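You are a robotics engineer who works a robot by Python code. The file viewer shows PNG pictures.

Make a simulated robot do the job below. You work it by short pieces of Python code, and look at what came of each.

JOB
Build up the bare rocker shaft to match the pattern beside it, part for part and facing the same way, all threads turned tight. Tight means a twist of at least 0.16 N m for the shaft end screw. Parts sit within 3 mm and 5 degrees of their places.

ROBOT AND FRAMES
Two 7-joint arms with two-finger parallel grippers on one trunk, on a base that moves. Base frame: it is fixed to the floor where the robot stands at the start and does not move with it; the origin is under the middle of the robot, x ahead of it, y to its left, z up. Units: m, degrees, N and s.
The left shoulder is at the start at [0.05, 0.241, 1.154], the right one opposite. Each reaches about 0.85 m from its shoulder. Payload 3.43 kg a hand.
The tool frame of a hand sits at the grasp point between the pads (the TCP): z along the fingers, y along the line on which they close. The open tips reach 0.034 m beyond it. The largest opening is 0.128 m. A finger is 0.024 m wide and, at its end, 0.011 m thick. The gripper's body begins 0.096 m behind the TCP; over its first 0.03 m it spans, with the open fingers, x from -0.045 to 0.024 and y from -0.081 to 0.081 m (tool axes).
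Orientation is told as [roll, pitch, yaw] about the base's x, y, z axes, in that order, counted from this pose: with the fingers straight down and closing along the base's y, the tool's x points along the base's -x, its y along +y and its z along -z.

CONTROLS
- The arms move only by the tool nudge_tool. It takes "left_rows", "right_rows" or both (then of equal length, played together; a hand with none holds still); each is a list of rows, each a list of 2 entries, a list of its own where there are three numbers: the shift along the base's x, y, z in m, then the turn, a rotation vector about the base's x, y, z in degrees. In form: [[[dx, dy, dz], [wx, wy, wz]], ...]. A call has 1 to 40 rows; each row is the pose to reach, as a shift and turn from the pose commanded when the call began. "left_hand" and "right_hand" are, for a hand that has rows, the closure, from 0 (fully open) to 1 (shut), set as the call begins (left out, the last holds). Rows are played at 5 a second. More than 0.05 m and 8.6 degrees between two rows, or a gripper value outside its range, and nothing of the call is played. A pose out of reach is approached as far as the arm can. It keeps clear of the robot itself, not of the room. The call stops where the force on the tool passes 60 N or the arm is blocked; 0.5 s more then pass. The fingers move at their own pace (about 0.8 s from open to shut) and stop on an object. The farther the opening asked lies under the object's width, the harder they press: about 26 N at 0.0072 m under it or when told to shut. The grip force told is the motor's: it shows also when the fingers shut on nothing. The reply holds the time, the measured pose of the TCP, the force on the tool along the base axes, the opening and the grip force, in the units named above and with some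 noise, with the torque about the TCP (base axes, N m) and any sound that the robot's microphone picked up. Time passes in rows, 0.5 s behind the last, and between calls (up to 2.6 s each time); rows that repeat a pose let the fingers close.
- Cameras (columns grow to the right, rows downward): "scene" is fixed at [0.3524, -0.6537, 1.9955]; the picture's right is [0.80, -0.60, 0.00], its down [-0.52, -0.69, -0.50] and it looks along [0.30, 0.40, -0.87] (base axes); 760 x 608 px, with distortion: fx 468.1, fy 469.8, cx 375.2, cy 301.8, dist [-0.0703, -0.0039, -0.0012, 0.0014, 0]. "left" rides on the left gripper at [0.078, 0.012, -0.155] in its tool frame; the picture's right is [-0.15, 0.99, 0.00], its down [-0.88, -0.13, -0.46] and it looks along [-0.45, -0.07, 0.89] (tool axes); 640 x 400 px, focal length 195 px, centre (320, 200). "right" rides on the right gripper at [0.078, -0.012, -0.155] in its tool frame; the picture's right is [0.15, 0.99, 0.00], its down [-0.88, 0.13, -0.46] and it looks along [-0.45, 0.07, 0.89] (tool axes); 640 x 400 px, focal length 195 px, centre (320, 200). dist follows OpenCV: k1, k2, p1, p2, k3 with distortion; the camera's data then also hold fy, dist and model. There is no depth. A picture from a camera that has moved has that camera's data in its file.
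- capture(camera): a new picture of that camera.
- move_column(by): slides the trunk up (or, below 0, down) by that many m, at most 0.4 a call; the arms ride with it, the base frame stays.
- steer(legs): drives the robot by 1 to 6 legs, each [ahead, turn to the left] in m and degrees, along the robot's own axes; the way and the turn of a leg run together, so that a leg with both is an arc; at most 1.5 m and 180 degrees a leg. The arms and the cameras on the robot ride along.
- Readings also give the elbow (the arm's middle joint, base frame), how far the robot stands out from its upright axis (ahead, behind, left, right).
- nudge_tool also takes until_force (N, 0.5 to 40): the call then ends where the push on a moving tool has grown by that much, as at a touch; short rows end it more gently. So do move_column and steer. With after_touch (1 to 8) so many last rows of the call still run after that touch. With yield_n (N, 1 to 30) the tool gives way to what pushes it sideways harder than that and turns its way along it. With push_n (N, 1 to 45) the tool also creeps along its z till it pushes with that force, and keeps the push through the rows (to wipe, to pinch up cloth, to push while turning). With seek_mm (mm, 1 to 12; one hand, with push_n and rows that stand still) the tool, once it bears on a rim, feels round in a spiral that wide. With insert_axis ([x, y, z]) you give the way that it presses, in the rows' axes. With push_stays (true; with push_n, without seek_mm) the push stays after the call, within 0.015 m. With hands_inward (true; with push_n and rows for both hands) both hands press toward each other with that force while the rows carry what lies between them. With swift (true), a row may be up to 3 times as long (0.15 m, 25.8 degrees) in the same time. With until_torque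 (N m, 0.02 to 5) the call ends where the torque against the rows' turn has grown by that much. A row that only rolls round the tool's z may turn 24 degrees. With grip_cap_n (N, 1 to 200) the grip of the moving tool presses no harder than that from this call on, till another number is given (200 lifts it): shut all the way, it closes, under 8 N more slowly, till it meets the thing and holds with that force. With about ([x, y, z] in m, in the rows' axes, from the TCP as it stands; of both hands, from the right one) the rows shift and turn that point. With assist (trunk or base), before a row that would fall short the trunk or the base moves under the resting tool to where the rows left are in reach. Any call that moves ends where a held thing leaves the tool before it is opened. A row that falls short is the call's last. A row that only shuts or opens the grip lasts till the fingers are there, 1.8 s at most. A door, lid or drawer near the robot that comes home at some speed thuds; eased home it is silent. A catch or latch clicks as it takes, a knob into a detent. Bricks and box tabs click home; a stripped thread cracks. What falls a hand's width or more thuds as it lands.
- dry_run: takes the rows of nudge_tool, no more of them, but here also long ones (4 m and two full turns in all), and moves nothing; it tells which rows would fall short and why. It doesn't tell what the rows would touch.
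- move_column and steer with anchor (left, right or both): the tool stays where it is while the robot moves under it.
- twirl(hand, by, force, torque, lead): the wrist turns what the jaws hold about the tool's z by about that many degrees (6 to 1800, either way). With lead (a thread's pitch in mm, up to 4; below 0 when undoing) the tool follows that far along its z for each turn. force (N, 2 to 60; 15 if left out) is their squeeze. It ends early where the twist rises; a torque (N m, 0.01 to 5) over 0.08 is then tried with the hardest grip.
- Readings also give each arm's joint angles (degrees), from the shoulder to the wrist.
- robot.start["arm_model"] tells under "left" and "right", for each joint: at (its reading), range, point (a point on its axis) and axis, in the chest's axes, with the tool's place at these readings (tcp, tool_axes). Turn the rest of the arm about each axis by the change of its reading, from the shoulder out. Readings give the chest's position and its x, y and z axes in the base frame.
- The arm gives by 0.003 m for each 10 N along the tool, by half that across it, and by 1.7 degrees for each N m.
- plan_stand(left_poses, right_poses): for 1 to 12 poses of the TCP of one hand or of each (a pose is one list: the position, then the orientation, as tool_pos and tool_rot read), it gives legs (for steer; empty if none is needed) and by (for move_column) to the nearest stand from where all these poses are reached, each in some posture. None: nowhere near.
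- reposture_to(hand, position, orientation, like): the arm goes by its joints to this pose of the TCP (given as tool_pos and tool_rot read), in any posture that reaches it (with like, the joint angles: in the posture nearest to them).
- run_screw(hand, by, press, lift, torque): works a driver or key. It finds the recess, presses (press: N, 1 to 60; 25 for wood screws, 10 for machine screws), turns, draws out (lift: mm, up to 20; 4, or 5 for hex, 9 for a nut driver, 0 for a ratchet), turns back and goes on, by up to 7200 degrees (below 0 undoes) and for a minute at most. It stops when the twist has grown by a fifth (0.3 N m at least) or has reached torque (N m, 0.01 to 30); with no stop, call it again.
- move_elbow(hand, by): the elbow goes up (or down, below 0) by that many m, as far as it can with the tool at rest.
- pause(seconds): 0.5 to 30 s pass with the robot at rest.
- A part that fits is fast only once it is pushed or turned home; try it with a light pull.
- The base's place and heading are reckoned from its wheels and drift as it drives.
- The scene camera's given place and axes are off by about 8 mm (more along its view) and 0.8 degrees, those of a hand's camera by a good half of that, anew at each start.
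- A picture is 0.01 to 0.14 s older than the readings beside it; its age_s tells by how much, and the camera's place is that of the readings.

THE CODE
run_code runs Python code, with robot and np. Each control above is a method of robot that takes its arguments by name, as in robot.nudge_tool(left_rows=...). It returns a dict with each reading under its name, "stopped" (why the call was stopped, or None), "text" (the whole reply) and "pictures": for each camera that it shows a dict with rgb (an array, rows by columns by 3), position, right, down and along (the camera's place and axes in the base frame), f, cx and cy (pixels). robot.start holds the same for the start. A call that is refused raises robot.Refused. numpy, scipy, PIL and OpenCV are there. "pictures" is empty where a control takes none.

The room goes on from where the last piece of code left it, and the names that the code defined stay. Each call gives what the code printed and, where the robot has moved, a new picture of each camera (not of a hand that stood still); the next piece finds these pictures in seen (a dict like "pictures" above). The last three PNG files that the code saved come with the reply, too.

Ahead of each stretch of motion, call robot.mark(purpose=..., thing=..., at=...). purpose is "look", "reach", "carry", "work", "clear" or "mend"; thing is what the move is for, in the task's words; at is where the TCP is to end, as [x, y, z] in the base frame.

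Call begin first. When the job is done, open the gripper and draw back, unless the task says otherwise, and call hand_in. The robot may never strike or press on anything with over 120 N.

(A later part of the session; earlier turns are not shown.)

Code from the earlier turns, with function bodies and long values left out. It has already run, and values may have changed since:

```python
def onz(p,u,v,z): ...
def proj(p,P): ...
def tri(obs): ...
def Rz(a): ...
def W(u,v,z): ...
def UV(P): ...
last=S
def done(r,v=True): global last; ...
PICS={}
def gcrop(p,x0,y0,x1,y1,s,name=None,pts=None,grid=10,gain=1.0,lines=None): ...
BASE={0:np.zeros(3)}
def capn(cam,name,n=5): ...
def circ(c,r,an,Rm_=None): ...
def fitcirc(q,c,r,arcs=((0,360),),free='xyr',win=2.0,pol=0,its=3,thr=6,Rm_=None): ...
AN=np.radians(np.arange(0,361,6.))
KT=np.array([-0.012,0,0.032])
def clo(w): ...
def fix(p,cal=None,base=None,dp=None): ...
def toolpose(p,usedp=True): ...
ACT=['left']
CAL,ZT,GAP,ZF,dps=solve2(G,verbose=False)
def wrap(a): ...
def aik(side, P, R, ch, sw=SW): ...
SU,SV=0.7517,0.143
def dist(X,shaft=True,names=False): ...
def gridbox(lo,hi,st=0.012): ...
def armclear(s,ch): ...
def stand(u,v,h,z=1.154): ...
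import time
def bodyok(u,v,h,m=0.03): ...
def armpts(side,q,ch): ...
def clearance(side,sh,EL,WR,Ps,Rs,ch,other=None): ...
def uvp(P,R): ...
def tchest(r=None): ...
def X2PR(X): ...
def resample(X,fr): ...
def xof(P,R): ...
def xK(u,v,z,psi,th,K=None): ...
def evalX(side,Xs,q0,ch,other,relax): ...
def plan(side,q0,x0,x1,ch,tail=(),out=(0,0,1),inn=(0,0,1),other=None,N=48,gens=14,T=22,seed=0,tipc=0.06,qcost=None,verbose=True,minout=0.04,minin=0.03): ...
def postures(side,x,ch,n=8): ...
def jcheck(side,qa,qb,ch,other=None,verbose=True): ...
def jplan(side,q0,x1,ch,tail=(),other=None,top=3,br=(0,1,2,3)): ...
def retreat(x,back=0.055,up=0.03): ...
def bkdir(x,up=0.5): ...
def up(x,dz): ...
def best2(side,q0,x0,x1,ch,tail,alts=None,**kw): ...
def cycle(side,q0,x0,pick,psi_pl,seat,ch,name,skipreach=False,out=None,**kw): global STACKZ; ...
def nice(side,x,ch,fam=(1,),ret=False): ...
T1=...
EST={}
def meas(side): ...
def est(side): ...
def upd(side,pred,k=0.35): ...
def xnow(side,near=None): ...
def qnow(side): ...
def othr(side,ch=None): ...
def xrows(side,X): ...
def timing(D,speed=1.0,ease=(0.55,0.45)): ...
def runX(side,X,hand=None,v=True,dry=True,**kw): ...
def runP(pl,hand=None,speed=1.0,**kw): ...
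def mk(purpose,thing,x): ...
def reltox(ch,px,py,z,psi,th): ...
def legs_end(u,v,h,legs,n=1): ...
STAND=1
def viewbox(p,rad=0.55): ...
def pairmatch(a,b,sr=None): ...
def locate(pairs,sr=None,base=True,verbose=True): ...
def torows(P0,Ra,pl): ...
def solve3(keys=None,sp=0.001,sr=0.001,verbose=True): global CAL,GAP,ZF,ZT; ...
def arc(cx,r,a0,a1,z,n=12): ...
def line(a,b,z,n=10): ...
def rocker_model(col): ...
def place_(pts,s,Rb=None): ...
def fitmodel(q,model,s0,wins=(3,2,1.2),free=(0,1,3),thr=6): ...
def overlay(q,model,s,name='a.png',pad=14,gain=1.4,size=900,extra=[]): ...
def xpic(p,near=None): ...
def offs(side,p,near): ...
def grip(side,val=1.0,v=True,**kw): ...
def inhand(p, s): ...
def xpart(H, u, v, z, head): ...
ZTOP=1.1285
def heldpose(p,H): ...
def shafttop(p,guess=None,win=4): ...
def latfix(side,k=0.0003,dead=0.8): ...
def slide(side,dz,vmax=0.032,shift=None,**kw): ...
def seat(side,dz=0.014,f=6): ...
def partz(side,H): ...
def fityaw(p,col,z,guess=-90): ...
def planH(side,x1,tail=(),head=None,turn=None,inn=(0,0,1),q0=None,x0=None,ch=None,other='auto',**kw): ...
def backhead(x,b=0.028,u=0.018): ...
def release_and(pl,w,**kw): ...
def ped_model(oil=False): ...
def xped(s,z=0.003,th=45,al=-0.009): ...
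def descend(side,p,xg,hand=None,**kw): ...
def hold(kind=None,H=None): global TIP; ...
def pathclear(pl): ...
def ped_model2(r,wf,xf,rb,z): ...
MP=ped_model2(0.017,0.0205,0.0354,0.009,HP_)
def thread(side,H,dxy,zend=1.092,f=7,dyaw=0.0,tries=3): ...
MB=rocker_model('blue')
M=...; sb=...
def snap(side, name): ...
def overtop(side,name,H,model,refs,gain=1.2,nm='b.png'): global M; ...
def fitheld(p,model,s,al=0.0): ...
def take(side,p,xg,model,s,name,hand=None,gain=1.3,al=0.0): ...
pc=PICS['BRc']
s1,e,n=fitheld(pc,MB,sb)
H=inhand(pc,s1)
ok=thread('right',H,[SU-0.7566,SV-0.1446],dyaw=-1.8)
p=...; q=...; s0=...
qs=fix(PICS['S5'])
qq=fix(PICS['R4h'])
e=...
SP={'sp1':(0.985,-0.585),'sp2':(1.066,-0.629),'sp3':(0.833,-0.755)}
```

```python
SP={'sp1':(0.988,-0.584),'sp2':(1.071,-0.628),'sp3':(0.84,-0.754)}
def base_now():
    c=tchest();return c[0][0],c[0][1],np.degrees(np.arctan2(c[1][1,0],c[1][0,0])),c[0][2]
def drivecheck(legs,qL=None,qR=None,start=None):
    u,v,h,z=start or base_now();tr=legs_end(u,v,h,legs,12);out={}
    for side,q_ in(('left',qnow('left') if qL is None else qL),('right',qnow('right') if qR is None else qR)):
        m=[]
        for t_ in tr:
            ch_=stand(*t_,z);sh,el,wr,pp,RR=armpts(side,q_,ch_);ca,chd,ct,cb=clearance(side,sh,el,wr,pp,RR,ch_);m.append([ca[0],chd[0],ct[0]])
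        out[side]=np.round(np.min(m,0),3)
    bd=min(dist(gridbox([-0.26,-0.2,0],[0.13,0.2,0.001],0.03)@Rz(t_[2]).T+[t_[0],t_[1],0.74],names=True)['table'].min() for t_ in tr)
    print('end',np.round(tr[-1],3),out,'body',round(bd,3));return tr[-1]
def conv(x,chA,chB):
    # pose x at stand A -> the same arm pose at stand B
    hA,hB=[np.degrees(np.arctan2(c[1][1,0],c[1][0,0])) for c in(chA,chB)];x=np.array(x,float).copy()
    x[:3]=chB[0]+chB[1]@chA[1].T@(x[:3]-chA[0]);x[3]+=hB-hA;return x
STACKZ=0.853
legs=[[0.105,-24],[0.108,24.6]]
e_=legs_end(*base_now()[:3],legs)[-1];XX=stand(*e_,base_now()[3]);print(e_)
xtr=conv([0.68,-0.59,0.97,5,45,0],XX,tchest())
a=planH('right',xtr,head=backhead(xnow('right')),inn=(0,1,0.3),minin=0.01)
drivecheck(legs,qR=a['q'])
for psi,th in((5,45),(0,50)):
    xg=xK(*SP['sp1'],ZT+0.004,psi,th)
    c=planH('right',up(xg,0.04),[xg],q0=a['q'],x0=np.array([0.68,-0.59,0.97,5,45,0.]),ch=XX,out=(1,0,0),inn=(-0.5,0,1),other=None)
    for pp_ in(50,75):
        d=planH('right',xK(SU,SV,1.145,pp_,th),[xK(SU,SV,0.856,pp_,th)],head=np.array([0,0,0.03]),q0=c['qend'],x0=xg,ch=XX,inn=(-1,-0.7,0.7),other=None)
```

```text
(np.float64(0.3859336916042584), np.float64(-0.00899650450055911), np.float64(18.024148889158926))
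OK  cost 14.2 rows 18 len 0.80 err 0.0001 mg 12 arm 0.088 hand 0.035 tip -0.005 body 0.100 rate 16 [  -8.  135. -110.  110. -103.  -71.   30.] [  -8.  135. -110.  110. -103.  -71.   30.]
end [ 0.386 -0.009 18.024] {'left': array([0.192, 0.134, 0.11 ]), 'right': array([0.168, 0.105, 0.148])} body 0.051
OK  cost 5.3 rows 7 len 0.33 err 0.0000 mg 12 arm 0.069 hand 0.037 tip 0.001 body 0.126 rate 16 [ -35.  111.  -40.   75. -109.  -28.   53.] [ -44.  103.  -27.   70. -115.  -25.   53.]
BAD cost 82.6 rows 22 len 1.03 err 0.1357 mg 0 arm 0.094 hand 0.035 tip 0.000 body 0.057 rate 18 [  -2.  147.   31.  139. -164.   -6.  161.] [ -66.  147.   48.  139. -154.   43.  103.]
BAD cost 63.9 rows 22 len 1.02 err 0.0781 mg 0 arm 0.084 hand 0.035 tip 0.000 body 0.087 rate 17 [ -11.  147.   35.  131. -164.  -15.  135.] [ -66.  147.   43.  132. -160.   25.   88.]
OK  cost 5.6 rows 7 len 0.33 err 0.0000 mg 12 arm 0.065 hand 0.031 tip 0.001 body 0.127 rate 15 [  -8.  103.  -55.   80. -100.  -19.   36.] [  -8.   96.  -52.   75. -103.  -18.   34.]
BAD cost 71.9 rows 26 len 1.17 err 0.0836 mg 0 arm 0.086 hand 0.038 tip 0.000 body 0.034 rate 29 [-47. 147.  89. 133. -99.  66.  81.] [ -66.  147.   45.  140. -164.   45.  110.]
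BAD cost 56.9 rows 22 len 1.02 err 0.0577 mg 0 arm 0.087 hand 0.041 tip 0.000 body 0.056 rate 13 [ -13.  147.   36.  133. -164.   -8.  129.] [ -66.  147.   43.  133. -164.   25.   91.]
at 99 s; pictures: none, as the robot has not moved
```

```python
xg=xK(*SP['sp1'],ZT+0.004,0,48)
s=aik('right',*X2PR(xg),XX);c=armclear(s,XX)
for k in range(60):
    for b_ in(1,3):
        if s['mg'][b_,k]>8 and c[k]>0.03 and s['q'][b_,k,2]<-20:print(b_,np.round(s['q'][b_,k]),round(c[k],3),np.round(s['el'][k],2))
def qnice(Q): return (np.maximum(0,70-Q[:,0])/15)**2+(np.maximum(0,25-Q[:,5])/8)**2+(np.maximum(0,Q[:,1]-100)/10)**2
for xt_ in([0.72,-0.52,1.14,10,40,0],[0.70,-0.40,1.15,20,35,0],[0.66,-0.56,1.0,20,30,0],[0.72,-0.60,0.95,15,35,0]):
    print(xt_);xtr=conv(xt_,XX,tchest())
    a=planH('right',xtr,head=backhead(xnow('right')),inn=(0,1,0),minin=0.01,qcost=qnice)
    drivecheck(legs,qR=a['q'])
    c=planH('right',up(xg,0.04),[xg],q0=a['q'],x0=np.array(xt_,float),ch=XX,out=(0.3,-1,0),inn=(-0.5,0,1),other=None,qcost=qnice,minout=0.01)
    d=planH('right',xK(SU,SV,1.145,70,48),[xK(SU,SV,0.856,70,48)],head=np.array([0,0,0.03]),q0=c['qend'],x0=xg,ch=XX,inn=(-1,-0.7,0.7),other=None)
```

```text
3 [ 159.  134. -139.   74. -111.   46.  -31.] 0.055 [ 0.52 -0.46  0.97]
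3 [  77.   96. -125.   74.   33.    9. -113.] 0.063 [ 0.59 -0.52  1.16]
3 [  39.   95.  -92.   74.   54.   11. -129.] 0.063 [ 0.6  -0.52  1.17]
3 [  -0.   96.  -57.   74.   66.   14. -137.] 0.062 [ 0.61 -0.51  1.18]
3 [ -23.   98.  -40.   74.   75.   18. -141.] 0.059 [ 0.63 -0.51  1.19]
3 [ -36.  101.  -32.   74.   82.   22. -144.] 0.057 [ 0.64 -0.5   1.2 ]
3 [ -44.  104.  -29.   74.   88.   25. -144.] 0.054 [ 0.66 -0.49  1.2 ]
3 [ -50.  107.  -27.   74.   92.   29. -144.] 0.051 [ 0.67 -0.48  1.21]
3 [ -55.  110.  -27.   74.   97.   33. -144.] 0.047 [ 0.69 -0.47  1.21]
[0.72, -0.52, 1.14, 10, 40, 0]
OK  cost 29.3 rows 17 len 0.79 err 0.0000 mg 8 arm 0.099 hand 0.092 tip 0.005 body 0.097 rate 13 [110. 139. -58. 115. -74.  98. -13.] [110. 139. -58. 115. -74.  98. -13.]
end [ 0.386 -0.009 18.024] {'left': array([0.192, 0.134, 0.11 ]), 'right': array([0.22 , 0.179, 0.123])} body 0.051
OK  cost 20.8 rows 10 len 0.46 err 0.0000 mg 6 arm 0.058 hand 0.031 tip 0.001 body 0.118 rate 15 [ 153.  130. -136.   80. -109.   47.  -24.] [ 156.  132. -141.   74. -107.   43.  -29.]
OK  cost 17.7 rows 21 len 0.98 err 0.0000 mg 6 arm 0.065 hand 0.039 tip -0.000 body 0.074 rate 9 [116.  38. -80. 127. -91.  62.  48.] [  78.   37. -107.  132. -157.   51.   67.]
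[0.7, -0.4, 1.15, 20, 35, 0]
OK  cost 23.3 rows 16 len 0.72 err 0.0000 mg 11 arm 0.096 hand 0.087 tip 0.008 body 0.093 rate 13 [109. 135. -50. 131. -61. 104.   2.] [109. 135. -50. 131. -61. 104.   2.]
end [ 0.386 -0.009 18.024] {'left': array([0.192, 0.134, 0.11 ]), 'right': array([0.221, 0.19 , 0.109])} body 0.051
OK  cost 21.6 rows 11 len 0.52 err 0.0000 mg 7 arm 0.057 hand 0.031 tip 0.001 body 0.119 rate 12 [ 154.  131. -136.   80. -109.   48.  -24.] [ 157.  133. -140.   74. -108.   44.  -30.]
OK  cost 17.8 rows 21 len 0.98 err 0.0000 mg 6 arm 0.066 hand 0.041 tip 0.000 body 0.074 rate 9 [115.  38. -79. 127. -92.  63.  48.] [  77.   37. -106.  132. -157.   51.   66.]
[0.66, -0.56, 1.0, 20, 30, 0]
BAD cost 53.4 rows 18 len 0.80 err 0.0040 mg 0 arm 0.100 hand 0.095 tip 0.003 body 0.097 rate 21 [133. 147. -75. 110. -92. 115. -41.] [133. 147. -75. 110. -92. 115. -41.]
end [ 0.386 -0.009 18.024] {'left': array([0.192, 0.134, 0.11 ]), 'right': array([0.123, 0.124, 0.122])} body 0.051
BAD cost 24.6 rows 10 len 0.44 err 0.0001 mg 1 arm 0.067 hand 0.031 tip 0.001 body 0.111 rate 20 [ 132.  117. -140.   80.  -92.   29.  -19.] [ 148.  125. -146.   74.  -99.   35.  -26.]
OK  cost 17.5 rows 21 len 0.97 err 0.0000 mg 6 arm 0.074 hand 0.043 tip 0.000 body 0.074 rate 11 [114.  38. -78. 127. -92.  64.  48.] [  77.   37. -105.  132. -157.   52.   65.]
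[0.72, -0.6, 0.95, 15, 35, 0]
OK  cost 36.3 rows 17 len 0.78 err 0.0000 mg 6 arm 0.076 hand 0.045 tip 0.002 body 0.097 rate 18 [  41.  141. -100.  101.    0.   38.  -95.] [  41.  141. -100.  101.    0.   38.  -95.]
end [ 0.386 -0.009 18.024] {'left': array([0.192, 0.134, 0.11 ]), 'right': array([0.15 , 0.093, 0.14 ])} body 0.051
OK  cost 12.8 rows 6 len 0.29 err 0.0009 mg 9 arm 0.069 hand 0.031 tip 0.001 body 0.123 rate 13 [ 53. 100. -98.  80.  11.   7. -90.] [  78.   96. -125.   74.   30.    8. -110.]
BAD cost 54.0 rows 21 len 0.97 err 0.0504 mg 0 arm 0.082 hand 0.046 tip 0.000 body 0.066 rate 17 [-27. 147.  62. 127. -72.  31.  42.] [ -66.  147.   43.  135. -164.   30.   95.]
at 99 s; pictures: none, as the robot has not moved
```

```python
t=time.time();opts=[]
for xt_ in([0.80,-0.12,1.10,50,40,0],[0.82,-0.25,1.15,35,40,0]):
    print('==',xt_);xtr=conv(xt_,XX,tchest())
    a=planH('right',xtr,head=backhead(xnow('right')),inn=(0,1,-0.3),minin=0.01,qcost=qnice)
    drivecheck(legs,qR=a['q'])
    for psi,th in((0,48),(15,42),(25,45),(-10,42)):
        print(psi,th);xg=xK(*SP['sp1'],ZT+0.004,psi,th)
        c=planH('right',up(xg,0.04),[xg],q0=a['q'],x0=np.array(xt_,float),ch=XX,out=(0,-1,0.2),inn=(-0.5,0,1),other=None,qcost=qnice,minout=0.01)
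        d=planH('right',xK(SU,SV,1.145,85,th),[xK(SU,SV,0.856,85,th)],head=np.array([0,0,0.03]),q0=c['qend'],x0=xg,ch=XX,inn=(-1,-0.7,0.7),other=None)
print(time.time()-t)
```

```text
== [0.8, -0.12, 1.1, 50, 40, 0]
BAD cost 22.9 rows 8 len 0.37 err 0.0011 mg 0 arm 0.096 hand 0.076 tip 0.003 body 0.090 rate 11 [ 66.  87. -33. 144. -82.  74.  28.] [ 66.  87. -33. 144. -82.  74.  28.]
end [ 0.386 -0.009 18.024] {'left': array([0.192, 0.134, 0.11 ]), 'right': array([0.108, 0.146, 0.175])} body 0.051
0 48
OK  cost 23.7 rows 17 len 0.77 err 0.0015 mg 5 arm 0.069 hand 0.031 tip 0.001 body 0.121 rate 13 [  70.  101. -110.   80.  -18.    8.  -65.] [ 100.   99. -142.   75.   -3.    7.  -82.]
OK  cost 15.3 rows 22 len 1.02 err 0.0000 mg 12 arm 0.060 hand 0.047 tip -0.002 body 0.089 rate 12 [106.  41. -72. 122. -81.  61.  22.] [  71.   43.  -96.  126. -134.   38.   30.]
15 42
OK  cost 13.1 rows 17 len 0.77 err 0.0002 mg 9 arm 0.083 hand 0.049 tip 0.001 body 0.133 rate 14 [  86.   97. -121.   65.  -27.   31.  -68.] [  88.   91. -135.   60.   -2.   29.  -87.]
OK  cost 16.5 rows 21 len 0.98 err 0.0000 mg 16 arm 0.069 hand 0.026 tip -0.001 body 0.095 rate 14 [107.  36. -71. 117. -78.  69.  21.] [  75.   39.  -96.  125. -127.   45.   29.]
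25 45
OK  cost 13.1 rows 17 len 0.80 err 0.0002 mg 10 arm 0.072 hand 0.067 tip 0.001 body 0.136 rate 20 [  85.   92. -127.   53.   -4.   44.  -93.] [  76.   84. -136.   46.   21.   46. -107.]
OK  cost 14.4 rows 22 len 0.99 err 0.0000 mg 14 arm 0.076 hand 0.036 tip -0.001 body 0.100 rate 21 [110.  39. -76. 119. -78.  62.  21.] [  77.   41. -101.  125. -132.   40.   32.]
-10 42
OK  cost 33.3 rows 17 len 0.80 err 0.0001 mg 7 arm 0.049 hand 0.011 tip 0.001 body 0.124 rate 9 [  82.  101. -114.   84. -103.   18.   25.] [  80.   96. -121.   79. -108.   10.   34.]
OK  cost 17.1 rows 21 len 0.99 err 0.0000 mg 13 arm 0.069 hand 0.026 tip 0.000 body 0.091 rate 22 [106.  35. -70. 117. -79.  69.  21.] [  74.   39.  -95.  125. -127.   46.   28.]
== [0.82, -0.25, 1.15, 35, 40, 0]
OK  cost 9.6 rows 11 len 0.49 err 0.0000 mg 10 arm 0.095 hand 0.078 tip 0.003 body 0.091 rate 16 [ 80. 111. -42. 134. -68.  75.  14.] [ 80. 111. -42. 134. -68.  75.  14.]
end [ 0.386 -0.009 18.024] {'left': array([0.192, 0.134, 0.11 ]), 'right': array([0.188, 0.167, 0.127])} body 0.051
0 48
OK  cost 18.0 rows 14 len 0.65 err 0.0015 mg 11 arm 0.069 hand 0.031 tip 0.001 body 0.149 rate 16 [  63.  101. -105.   80.   -6.    7.  -75.] [  92.   97. -136.   75.   11.    7.  -94.]
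OK  cost 15.3 rows 22 len 1.03 err 0.0000 mg 12 arm 0.060 hand 0.047 tip 0.000 body 0.099 rate 13 [106.  41. -72. 122. -81.  61.  22.] [  71.   43.  -96.  126. -134.   38.   30.]
15 42
OK  cost 8.8 rows 12 len 0.57 err 0.0001 mg 13 arm 0.083 hand 0.049 tip 0.001 body 0.147 rate 18 [  80.   97. -116.   65.  -24.   31.  -70.] [  82.   91. -129.   59.   -2.   29.  -87.]
OK  cost 16.6 rows 22 len 0.99 err 0.0000 mg 16 arm 0.069 hand 0.026 tip -0.001 body 0.098 rate 15 [105.  35. -69. 117. -80.  71.  22.] [  72.   39.  -93.  125. -127.   47.   27.]
25 45
OK  cost 9.0 rows 12 len 0.57 err 0.0000 mg 13 arm 0.072 hand 0.067 tip -0.000 body 0.148 rate 19 [  71.   92. -115.   53.   -2.   44.  -94.] [  65.   85. -121.   46.   16.   45. -105.]
OK  cost 14.4 rows 22 len 1.00 err 0.0000 mg 14 arm 0.068 hand 0.036 tip 0.000 body 0.097 rate 17 [105.  38. -70. 119. -81.  66.  22.] [  72.   41.  -94.  125. -130.   43.   28.]
-10 42
OK  cost 26.9 rows 13 len 0.59 err 0.0001 mg 12 arm 0.049 hand 0.011 tip 0.001 body 0.128 rate 14 [  90.  102. -119.   84. -104.   20.   23.] [  88.   97. -128.   79. -108.   11.   32.]
OK  cost 17.0 rows 21 len 0.97 err 0.0000 mg 15 arm 0.068 hand 0.026 tip 0.000 body 0.083 rate 20 [102.  34. -65. 117. -81.  73.  22.] [  69.   39.  -90.  125. -127.   49.   25.]
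21.41439700126648
at 99 s; pictures: none, as the robot has not moved
```

```python
xt_=[0.82,-0.25,1.15,35,40,0];xtr=conv(xt_,XX,tchest())
a=planH('right',xtr,head=backhead(xnow('right')),inn=(0,1,-0.3),minin=0.01,qcost=qnice)
mk('clear','first blue rocker',xtr);release_and(a,0.0365)
drivecheck(legs)
mk('reach','first short spacer',xK(*SP['sp1'],ZT+0.004,20,45))
def drive(legs,name,refsL,refsR):
    global STAND,M
    ACT[:]=['left','right'];r=done(robot.steer(legs=legs));EST.clear()
    BASE[STAND+1]=BASE[STAND].copy();STAND+=1
    capn('left',name+'L');capn('right',name+'R');capn('scene',name+'S')
    pairs=[(name+'L',k) for k in refsL]+[(name+'R',k) for k in refsR]
    locate(pairs,sr=10,verbose=False);M+=locate(pairs,sr=4);print('base',np.round(base_now(),3),'stands out',r['stands out'])
drive(legs,'B2',['L4b','W1h','W1n','B1L'],['P4t','W1t','S5'])
```

```text
OK  cost 9.6 rows 11 len 0.49 err 0.0000 mg 10 arm 0.095 hand 0.078 tip 0.003 body 0.091 rate 16 [ 80. 111. -42. 134. -68.  75.  14.] [ 80. 111. -42. 134. -68.  75.  14.]
t 103.3 stopped: None
right [ 0.6062 -0.2754  1.1489] [-0.3, 40.0, -127.7] F [0.2 0.9 0.2] M [-0.02, 0.0, -0.02] w 0.0366 g 0.1 q [ 80. 111. -42. 134. -67.  75.  13.] el [ 0.29 -0.55  1.2 ]
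base [0.1761, 0.025, 35.1] chest z 1.1652 []
  q-pred [ 1. -0. -1. -1.  0.  0. -1.]
end [ 0.385 -0.008 18.024] {'left': array([0.193, 0.135, 0.11 ]), 'right': array([0.186, 0.164, 0.125])} body 0.051
t 106.5 stopped: None
left [0.6543 0.5157 0.9042] [-0.1, 44.9, -140.0] F [-0.1  0.4  0.1] M [-0.01, 0.03, 0.0] w 0.0504 g 0.1 q [ 19. 107. -51. 134.  22. -35. -95.] el [0.26 0.52 1.24]
right [ 0.8179 -0.2586  1.1491] [-0.4, 39.5, -128.0] F [-0.3 -0.3  0.4] M [0.03, 0.0, 0.01] w 0.0366 g 0.1 q [ 80. 111. -42. 133. -67.  76.  13.] el [ 0.5  -0.53  1.2 ]
base [0.37, 0.1047, 34.9] chest z 1.165 []
{('B2L', 'L4b'): (106, 0.14), ('B2L', 'W1h'): (62, 0.16), ('B2L', 'W1n'): (52, 0.25), ('B2L', 'B1L'): (59, 0.14), ('B2R', 'P4t'): (63, 0.25), ('B2R', 'W1t'): (62, 0.29), ('B2R', 'S5'): (130, 0.52)}
B2L [-0.1  1.1 -1.4 -0.9 -0.6  0. ]
B2R [ 0.1 -1.1  1.   1.8 -1.5  0.2]
BASE [ 0.0049  0.0021 -0.5456]
base [ 0.391 -0.011 17.221  1.165] stands out [0.447, 0.28, 0.61, 0.604]
at 106 s; pictures: scene, right, left
```

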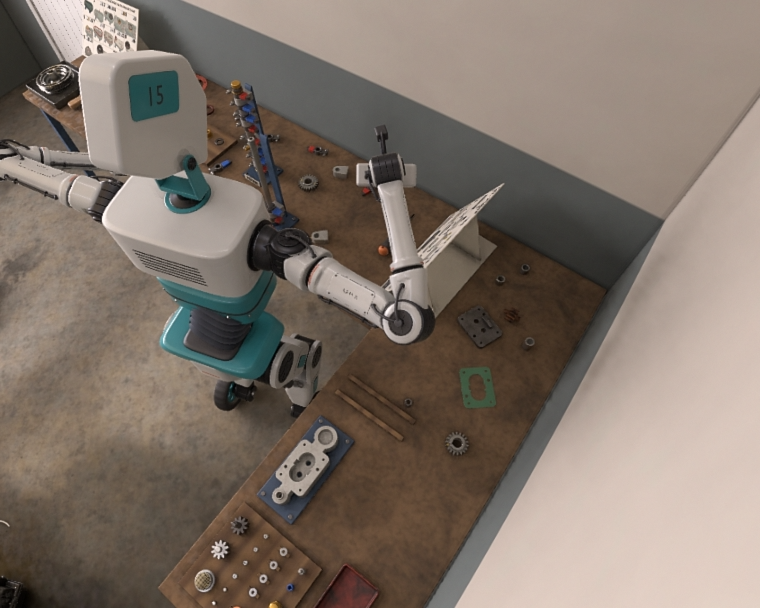

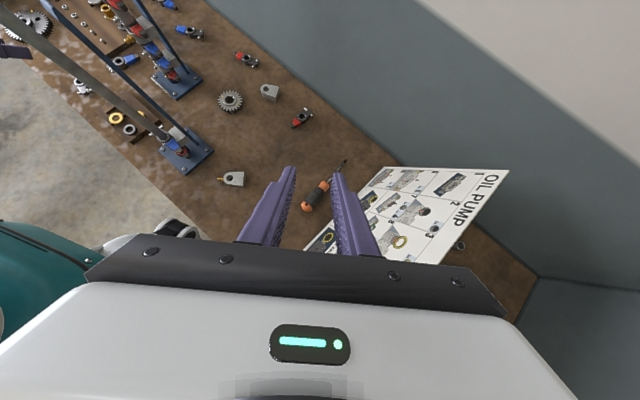

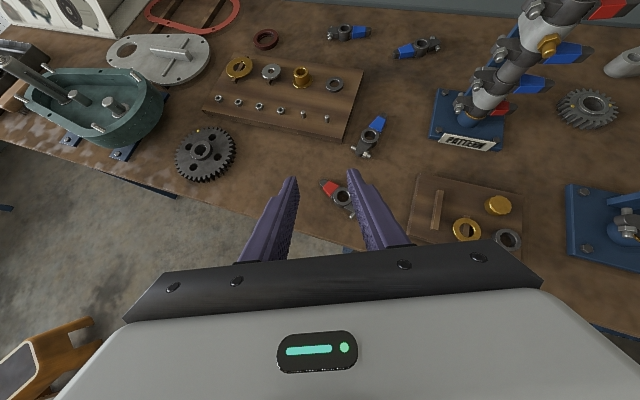

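```python
qs=fix(PICS['S5'])
X,e=tri([(qs,503.3,183.7),(fix(PICS['W1t']),569.5,18.5),(fix(PICS['B2R']),509.5,170),(fix(PICS['P4t']),572.5,96.5)]);print(UV(X),e,UV(onz(qs,414.5,280,X[2])),UV(onz(fix(PICS['P4t']),629,276.5,X[2])))
xg=xK(*SP['sp1'],ZT+0.004,20,45)
a=planH('right',up(xg,0.045),[xg],out=(0,-1,0.2),inn=(-0.4,-0.3,1),qcost=qnice,minout=0.01,gens=18)
if a['ok']:
    runP(a,hand=clo(0.042))
    p=capn('right','S1h');locate([('S1h','S5'),('S1h','R4h')],base=False)
    def ring_model(ro,ri,h): return [(arc(0,ri,0,350,h-0.0003,36),0),(arc(0,ro,0,350,h,36),0)]
    q=fix(p);gcrop(p,270,140,370,240,9,'a.png',gain=1.8,lines=[proj(q,circ(W(*SP['sp1'],ZT+0.021),r_,AN)) for r_ in(0.0093,0.013)])
```

```text
[ 1.1054 -0.4693  1.0263] [0.0016, 0.0008, 0.0026, 0.0007] [ 0.6892 -0.4427  1.0263] [ 0.6927 -0.4362  1.0263]
OK  cost 8.7 rows 12 len 0.56 err 0.0001 mg 14 arm 0.086 hand 0.059 tip 0.000 body 0.149 rate 18 [  75.   96. -113.   62.  -12.   36.  -84.] [  73.   89. -124.   56.   11.   36. -100.]
t 109.8 stopped: None
right [ 0.9732 -0.5926  0.8404] [0.1, 45.1, -142.1] F [-0.3 -0.1  0.2] M [-0.01, 0.0, -0.01] w 0.0415 g 0.0 q [  68.   96. -107.   61.  -11.   36.  -85.] el [ 0.59 -0.53  1.16]
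base [0.3703, 0.1048, 34.9] chest z 1.1609 []
  q-pred [-7. -0.  6. -1.  2.  1. -1.]
{('S1h', 'S5'): (40, 0.31), ('S1h', 'R4h'): (2, 0.97)}
S1h [ 1.   1.8 -0.6  0.5 -0.1  1. ]
BASE [ 0.0049  0.0021 -0.5456]
at 110 s; pictures: scene, right, a.png
```

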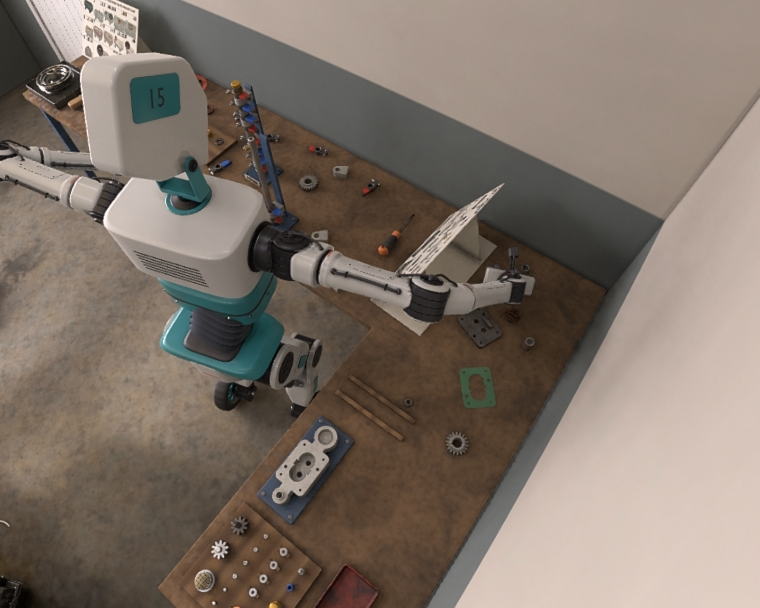

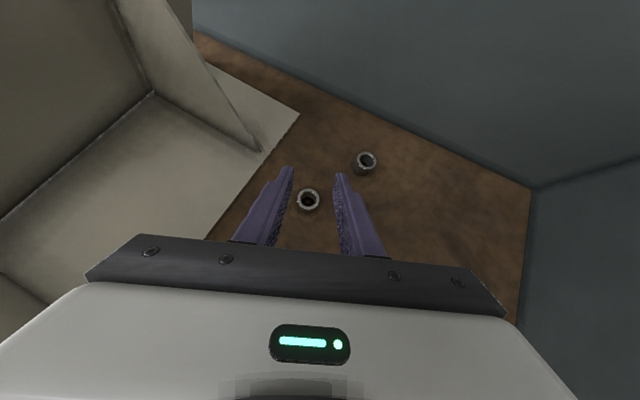

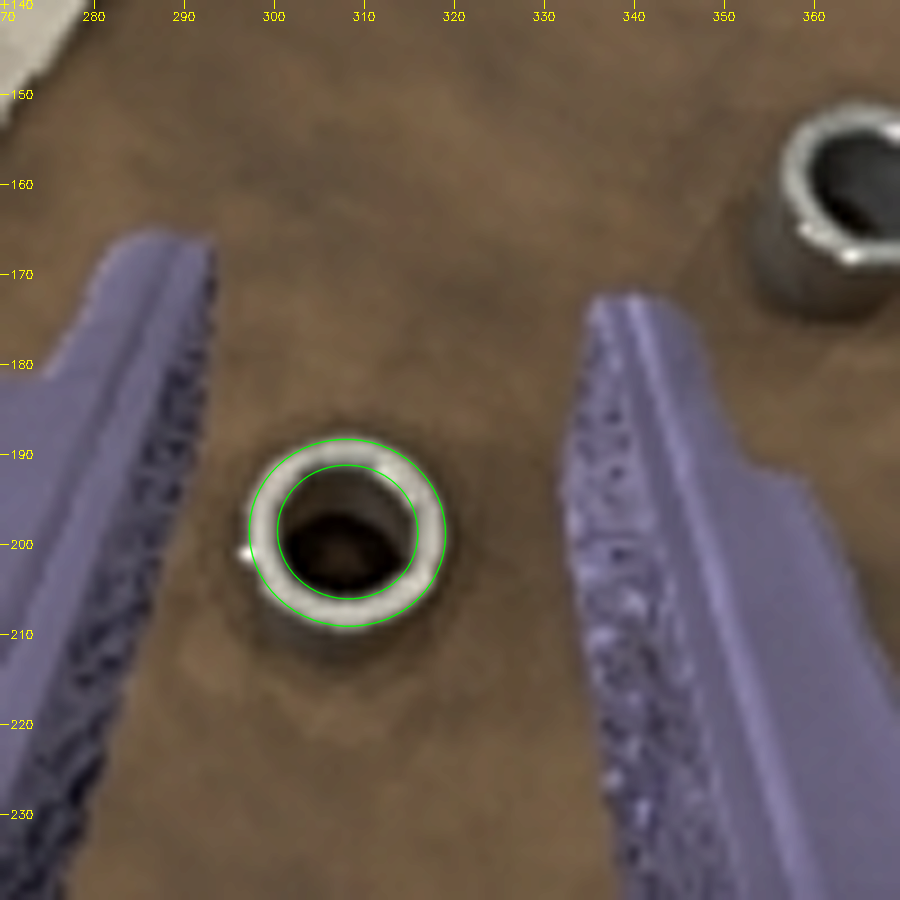

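```python
cb,rb,e,n=fitcirc(q,W(*SP['sp1'],ZT),0.0093,arcs=((-10,80),),free='xy',pol=1,win=1.5);print('bottom',UV(cb),e,n)
for h in(0.02,0.022,0.024):print(h,fitmodel(q,ring_model(0.013,0.0093,h),[*SP['sp1'],ZT,0],free=(0,1)))
MS=ring_model(0.013,0.0093,0.022)
ss,e,n=fitmodel(q,MS,[*SP['sp1'],ZT,0],free=(0,1))
def fitheld(p,model,s,al=0.0):
    q=fix(p);P,R=uvp(*toolpose(p));K=P+R@KT;f=np.array([R[0,2],R[1,2]]);f/=np.linalg.norm(f);best=None;rnd=len(model)<=2
    for da in(0,-0.003,0.003):
        for dy in((0,) if rnd else (0,-3,3)):
            g=np.r_[K[:2]+f*(al+da),s[2],s[3]+dy];s1,e,n=fitmodel(q,model,g,wins=(1.6,1.4,1.2) if rnd else (2.5,1.8,1.2),free=(0,1) if rnd else (0,1,3))
            sc_=n/(0.3+e)
            if best is None or sc_>best[0]:best=(sc_,s1,e,n)
    return best[1:]
xg=xK(ss[0],ss[1],ZT+0.004,20,45);ss[3]=20
H=take('right',p,xg,MS,ss,'S1c',gain=1.7)
hold('ring',H)
xt=xpart(H,SU,SV,ZTOP+0.013,85);xs=xpart(H,SU,SV,0.852,85)
b=planH('right',xt,[xs],head=np.array([0,0,0.03]),inn=(-0.5,-1,0.7),gens=20);print(pathclear(b))
if b['ok'] and abs(last['right_grip_width']-0.0255)<0.002 and abs(H[0][1])<0.0015:
    mk('carry','first short spacer',xs);runP(b)
    p,s0,s1=overtop('right','S1t',H,MS,['R4t','R4u','BRt'])
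```

```text
bottom [ 0.9878 -0.5835  0.7605] 0.08522346996679991 18
0.02 (array([ 0.9881, -0.5837,  0.7605,  0.    ]), 0.1, 72)
0.022 (array([ 0.9875, -0.5838,  0.7605,  0.    ]), 0.11, 72)
0.024 (array([ 0.9869, -0.584 ,  0.7605,  0.    ]), 0.1, 72)
t 112.5 stopped: None
right [ 0.9725 -0.588   0.7982] [-0.2, 45.0, -142.2] F [ 0.3 -0.4 -0.4] M [-0.02, 0.01, 0.01] w 0.0243 g 26.1 q [  65.   90. -114.   57.    7.   35.  -98.] el [ 0.61 -0.52  1.15]
base [0.3703, 0.1049, 34.9] chest z 1.1609 []
held [ 0.9857 -0.5829  0.7605 20.    ] 0.3 69 in tool [-0.016   0.0003  0.0358] yaw-psi -0.1
OK  cost 14.9 rows 22 len 1.02 err 0.0000 mg 15 arm 0.049 hand 0.036 tip -0.000 body 0.091 rate 12 [ 99.  33. -61. 118. -84.  73.  23.] [  65.   40.  -85.  126. -128.   49.   23.]
[ 25  68  99  99 105  93  68  59  68  85 110 141 174 208 243 277 285 243 202 162 125  85  47  21  14]
t 117.9 stopped: None
right [0.7498 0.13   1.1751] [-0.3, 45.2, -77.6] F [0.3 0.6 0.5] M [0.04, 0.01, -0.01] w 0.0243 g 25.9 q [ 98.  33. -61. 119. -85.  73.  24.] el [ 0.81 -0.29  1.21]
base [0.3703, 0.1048, 34.9] chest z 1.1627 []
  q-pred [-1. -0. -0.  1. -1. -0.  1.]
{('S1t', 'R4t'): (50, 0.14), ('S1t', 'R4u'): (53, 0.14), ('S1t', 'BRt'): (52, 0.13)}
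S1t [-0.2  0.7  0.4  0.3  1.5 -0.3]
BASE [ 0.0049  0.0021 -0.5456]
part [ 0.7505  0.147   1.138  84.6528] refit [ 0.7501  0.1474  1.138  76.4174] 0.3 69
at 118 s; pictures: scene, right, a.png, b.png
```

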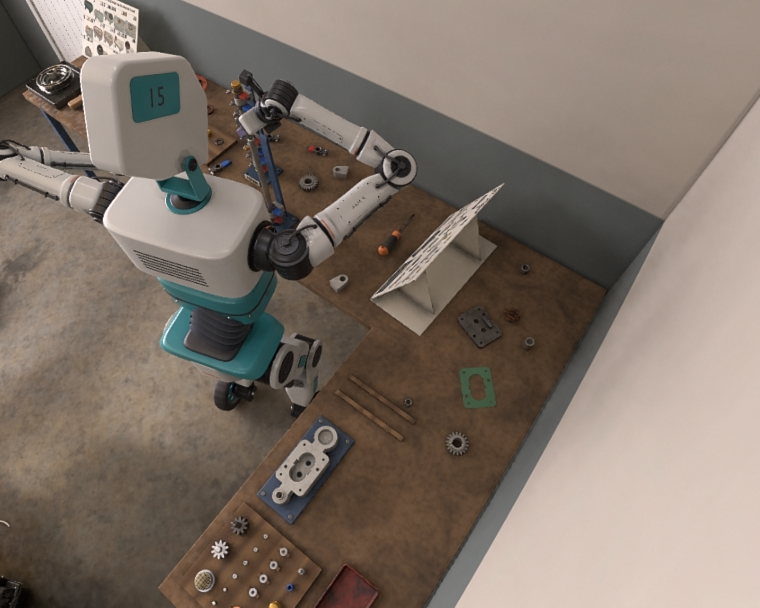

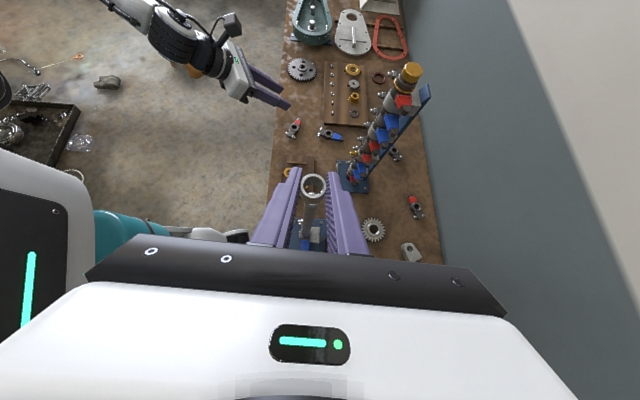

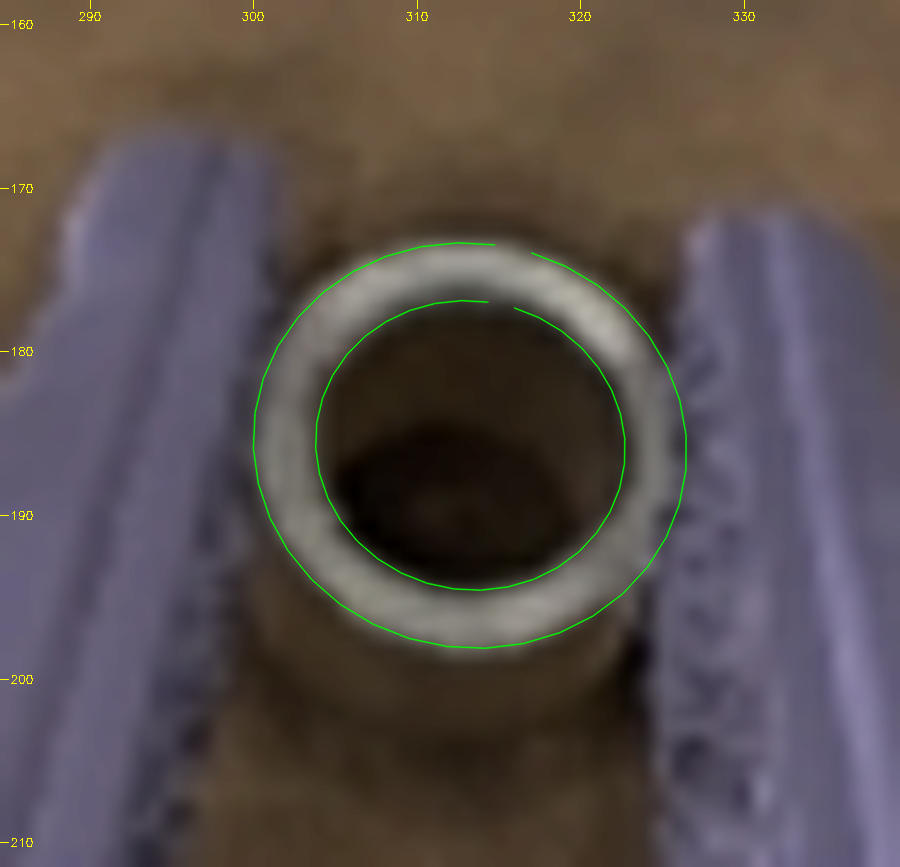

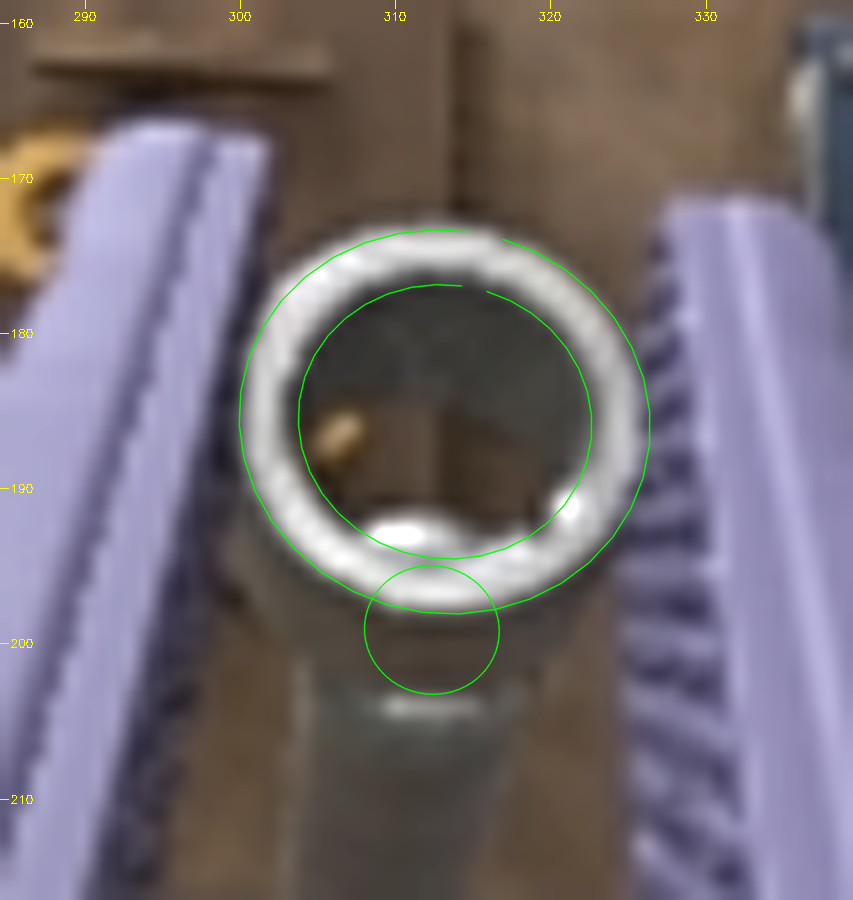

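```python
def putdown(side,H,dxy,seatz,model,name,dyaw=0.0,above=0.007):
    ok=thread(side,H,dxy,dyaw=dyaw,zend=max(1.092,seatz+above))
    p=snap(side,name+'v');s0,Rp=heldpose(p,H);overlay(fix(p),model,s0);print(ok,s0)
    if ok:
        dz=partz(side,H)[2]-seatz-above
        if dz>0.004:slide(side,dz)
        seat(side,0.016);print('seated',partz(side,H))
        p=snap(side,name+'s');s0,Rp=heldpose(p,H);overlay(fix(p),model,s0,'b.png',pad=35)
    return ok,p
ok,p=putdown('right',H,[SU-0.7508,SV-0.1471],0.852,MS,'S1')
```

```text
t 120.4 stopped: None
right [0.7513 0.1269 1.1302] [-0.3, 45.2, -77.8] F [ 0.8  0.4 -0.1] M [0.01, -0.02, 0.01] w 0.0243 g 26.3 q [ 92.  36. -64. 124. -90.  70.  24.] el [ 0.81 -0.31  1.18]
base [0.3703, 0.1048, 34.9] chest z 1.1627 []
   part [ 0.7524  0.1403  1.0924 84.7956]
True [ 0.7524  0.1403  1.0924 84.7316]
t 122.6 stopped: None
right [0.7498 0.1248 0.8961] [0.0, 45.1, -77.2] F [0.2 1.8 0.2] M [0.06, 0.01, 0.01] w 0.0243 g 26.5 q [  65.   40.  -84.  127. -127.   50.   22.] el [ 0.78 -0.34  1.06]
base [0.3703, 0.1049, 34.9] chest z 1.1604 []
t 123.8 stopped: stopped in row 4 (right hand): the force on the tool changed by as much as was asked; the commanded pose now lies on the row's line, as far along as the tool got
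right [0.7503 0.126  0.8898] [-0.1, 45.2, -77.3] F [-0.6 -0.9  1.4] M [0.0, -0.02, 0.0] w 0.0243 g 25.8 q [  64.   40.  -84.  126. -128.   50.   22.] el [ 0.78 -0.34  1.05]
base [0.3703, 0.1049, 34.9] chest z 1.1603 []
seated [ 0.7523  0.1409  0.8532 84.8401]
at 124 s; pictures: scene, right, a.png, b.png
```

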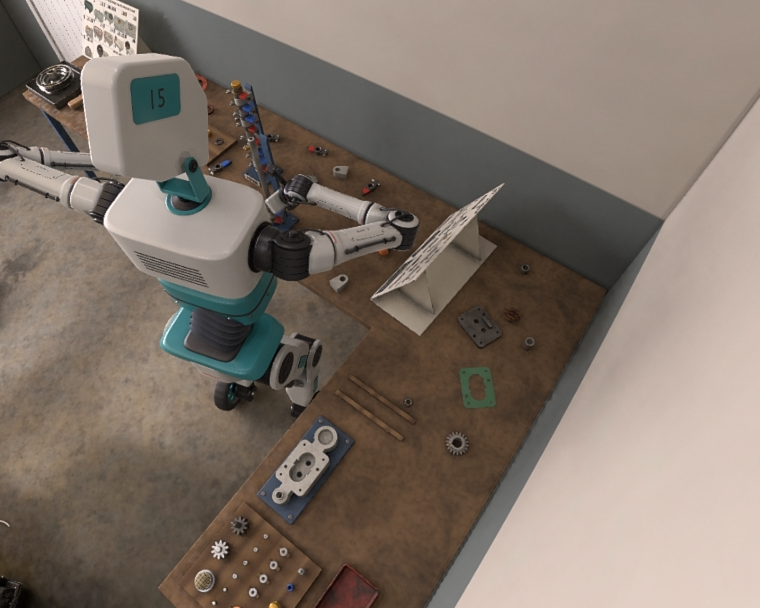

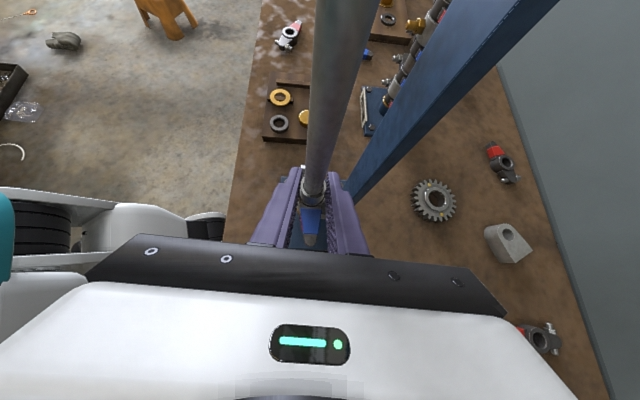

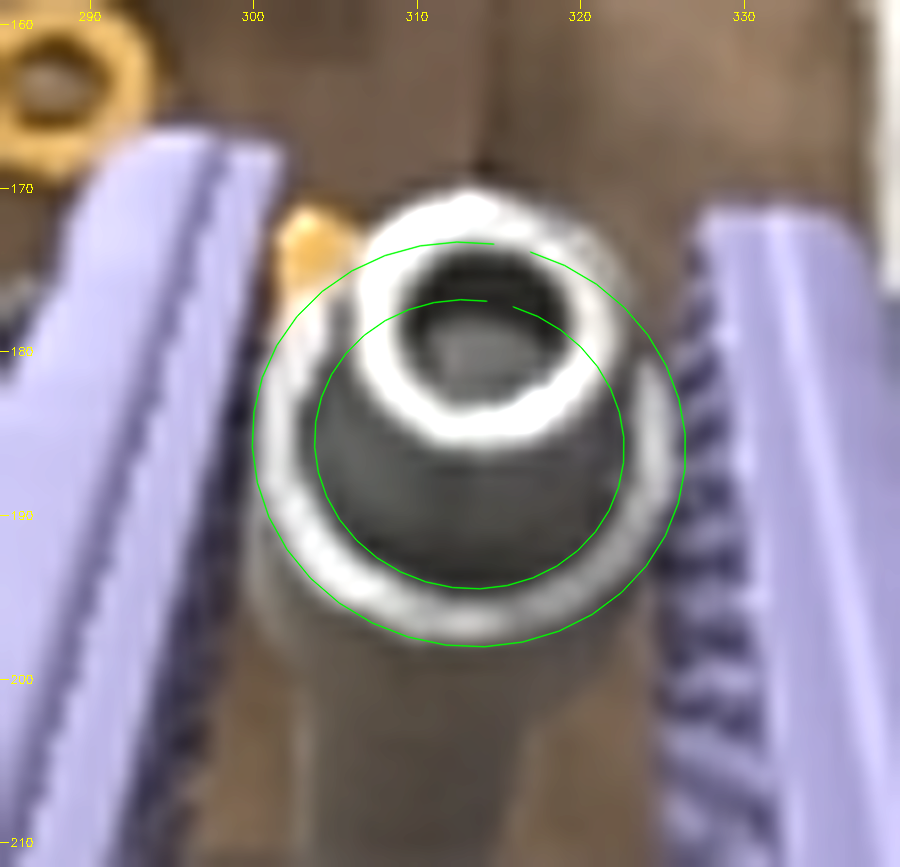

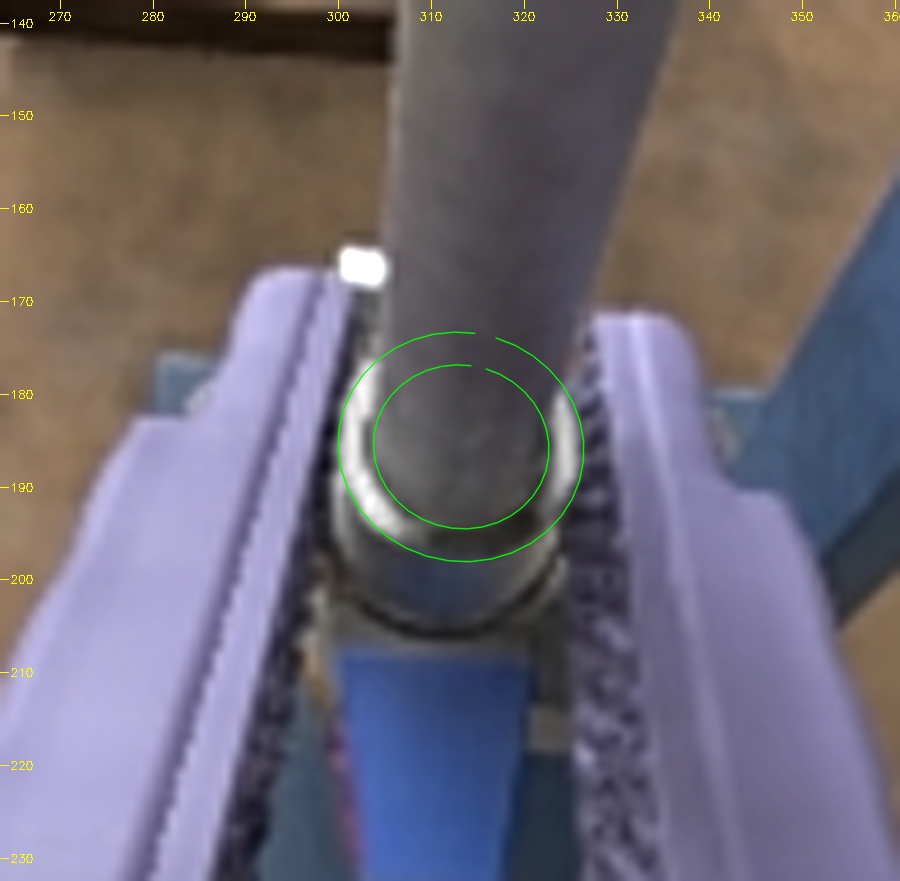

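```python
M+=locate([('S1t','R4t'),('S1t','W1t')],base=False,verbose=False)+locate([('S1s','R4s'),('S1s','W1l'),('S1s','W1n')],base=False,verbose=False)
solve3(verbose=False);print(CAL,ZT,ZF,BASE)
for k in('W1i','W1j'):print(k,shafttop(PICS[k],win=2))
print(partz('right',H),heldpose(PICS['S1s'],H)[0],heldpose(PICS['S1t'],H)[0])
so,e,n=fitmodel(fix(PICS['W1l']),MP,[0.781,-0.0125,ZT,-50]);print(so,e,n)
hold();STACKZ=0.875
def xtop(s,z=0.008,al=0.005,psi=None):
    return np.r_[s[0]+al*np.cos(np.radians(s[3])),s[1]+al*np.sin(np.radians(s[3])),ZT+z+0.0326,s[3] if psi is None else psi,0,0]
xA=xtop(so)
a=planH('right',up(xA,0.06),[xA],head=backhead(xnow('right')),gens=18)
for tgt in([0.88,-0.06,ZT,10],[0.90,-0.05,ZT,30],[0.86,-0.09,ZT,-10]):
    xB=xtop(tgt);xC=xped(tgt)
    b=planH('right',up(xB,0.003),[xB,xC],head=np.array([0,0,0.012]),q0=a['qend'],x0=xA,tipc=0.02,minin=0.01)
    c=planH('right',xK(SU-0.009,SV,1.145,0,45),[xK(SU-0.009,SV,0.895,0,45)],head=np.array([0,0,0.03]),q0=b['qend'],x0=xC,inn=(-0.7,-1,0.7))
```

```text
{'left': array([-0.0029,  0.0017,  0.0014,  0.0029,  0.0035, -0.011 ]), 'right': array([ 0.0066,  0.0034,  0.0016, -0.0048,  0.0009,  0.0053]), 'scene': array([-0.0024, -0.0008, -0.0109, -0.0034, -0.0072,  0.0011])} 0.7613072850781275 0.03247454678764393 {0: array([0., 0., 0.]), 1: array([ 0.0017,  0.0019, -0.4939]), 2: array([ 0.0045,  0.0027, -0.5437])}
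W1i (array([0.7515, 0.1432, 1.1285]), np.float64(0.0049), 0.18, 72)
W1j (array([0.7518, 0.143 , 1.1285]), np.float64(0.0048), 0.1, 72)
[ 0.7521  0.1417  0.8532 84.8421] [ 0.7524  0.143   0.8534 84.7958] [ 0.7503  0.1472  1.1376 84.6692]
[  0.7807  -0.012    0.7613 -49.7621] 0.19 78
OK  cost 7.9 rows 19 len 0.22 err 0.0000 mg 13 arm 0.046 hand 0.041 tip 0.002 body 0.100 rate 12 [  71.   37.  -81.  117. -105.   95.  146.] [  65.   36.  -85.  114. -112.   89.  144.]
BAD cost 55.4 rows 30 len 0.25 err 0.0618 mg 0 arm 0.049 hand 0.041 tip 0.001 body 0.045 rate 17 [ 128.    8. -147.  130. -105.   32. -172.] [ 116.    9. -147.  124. -111.   36. -172.]
BAD cost 23.9 rows 14 len 0.20 err 0.0003 mg 0 arm 0.058 hand 0.048 tip 0.005 body 0.041 rate 17 [  95.   37. -120.   99.  -89.   63.   67.] [  95.   29. -143.  129. -164.   78.  137.]
BAD cost 40.7 rows 11 len 0.48 err 0.0000 mg 5 arm 0.084 hand 0.038 tip -0.000 body -0.007 rate 13 [130.  -5. -83. 102. -88. 109. 120.] [ 109.  -17. -112.  111. -109.   94.  146.]
BAD cost 51.8 rows 18 len 0.39 err 0.0370 mg 0 arm 0.029 hand 0.067 tip 0.005 body 0.053 rate 20 [ 107.   26. -138.   93.  -73.   50.   41.] [  78.   57. -117.  126. -164.   58.   90.]
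BAD cost 134.0 rows 12 len 0.52 err 0.0001 mg 0 arm -0.025 hand 0.046 tip 0.000 body -0.002 rate 17 [126.  -6. -80. 102. -92. 114. 120.] [ 104.  -15. -110.  111. -112.   99.  144.]
OK  cost 7.7 rows 13 len 0.16 err 0.0000 mg 9 arm 0.056 hand 0.036 tip 0.005 body 0.073 rate 15 [  90.   46. -112.  106.  -97.   69.   88.] [  81.   30. -128.  127. -154.   97.  141.]
BAD cost 40.1 rows 10 len 0.48 err 0.0000 mg 5 arm 0.083 hand 0.046 tip -0.003 body -0.006 rate 14 [129.  -5. -83. 102. -89. 110. 120.] [ 108.  -17. -112.  111. -109.   95.  146.]
at 124 s; pictures: none, as the robot has not moved
```

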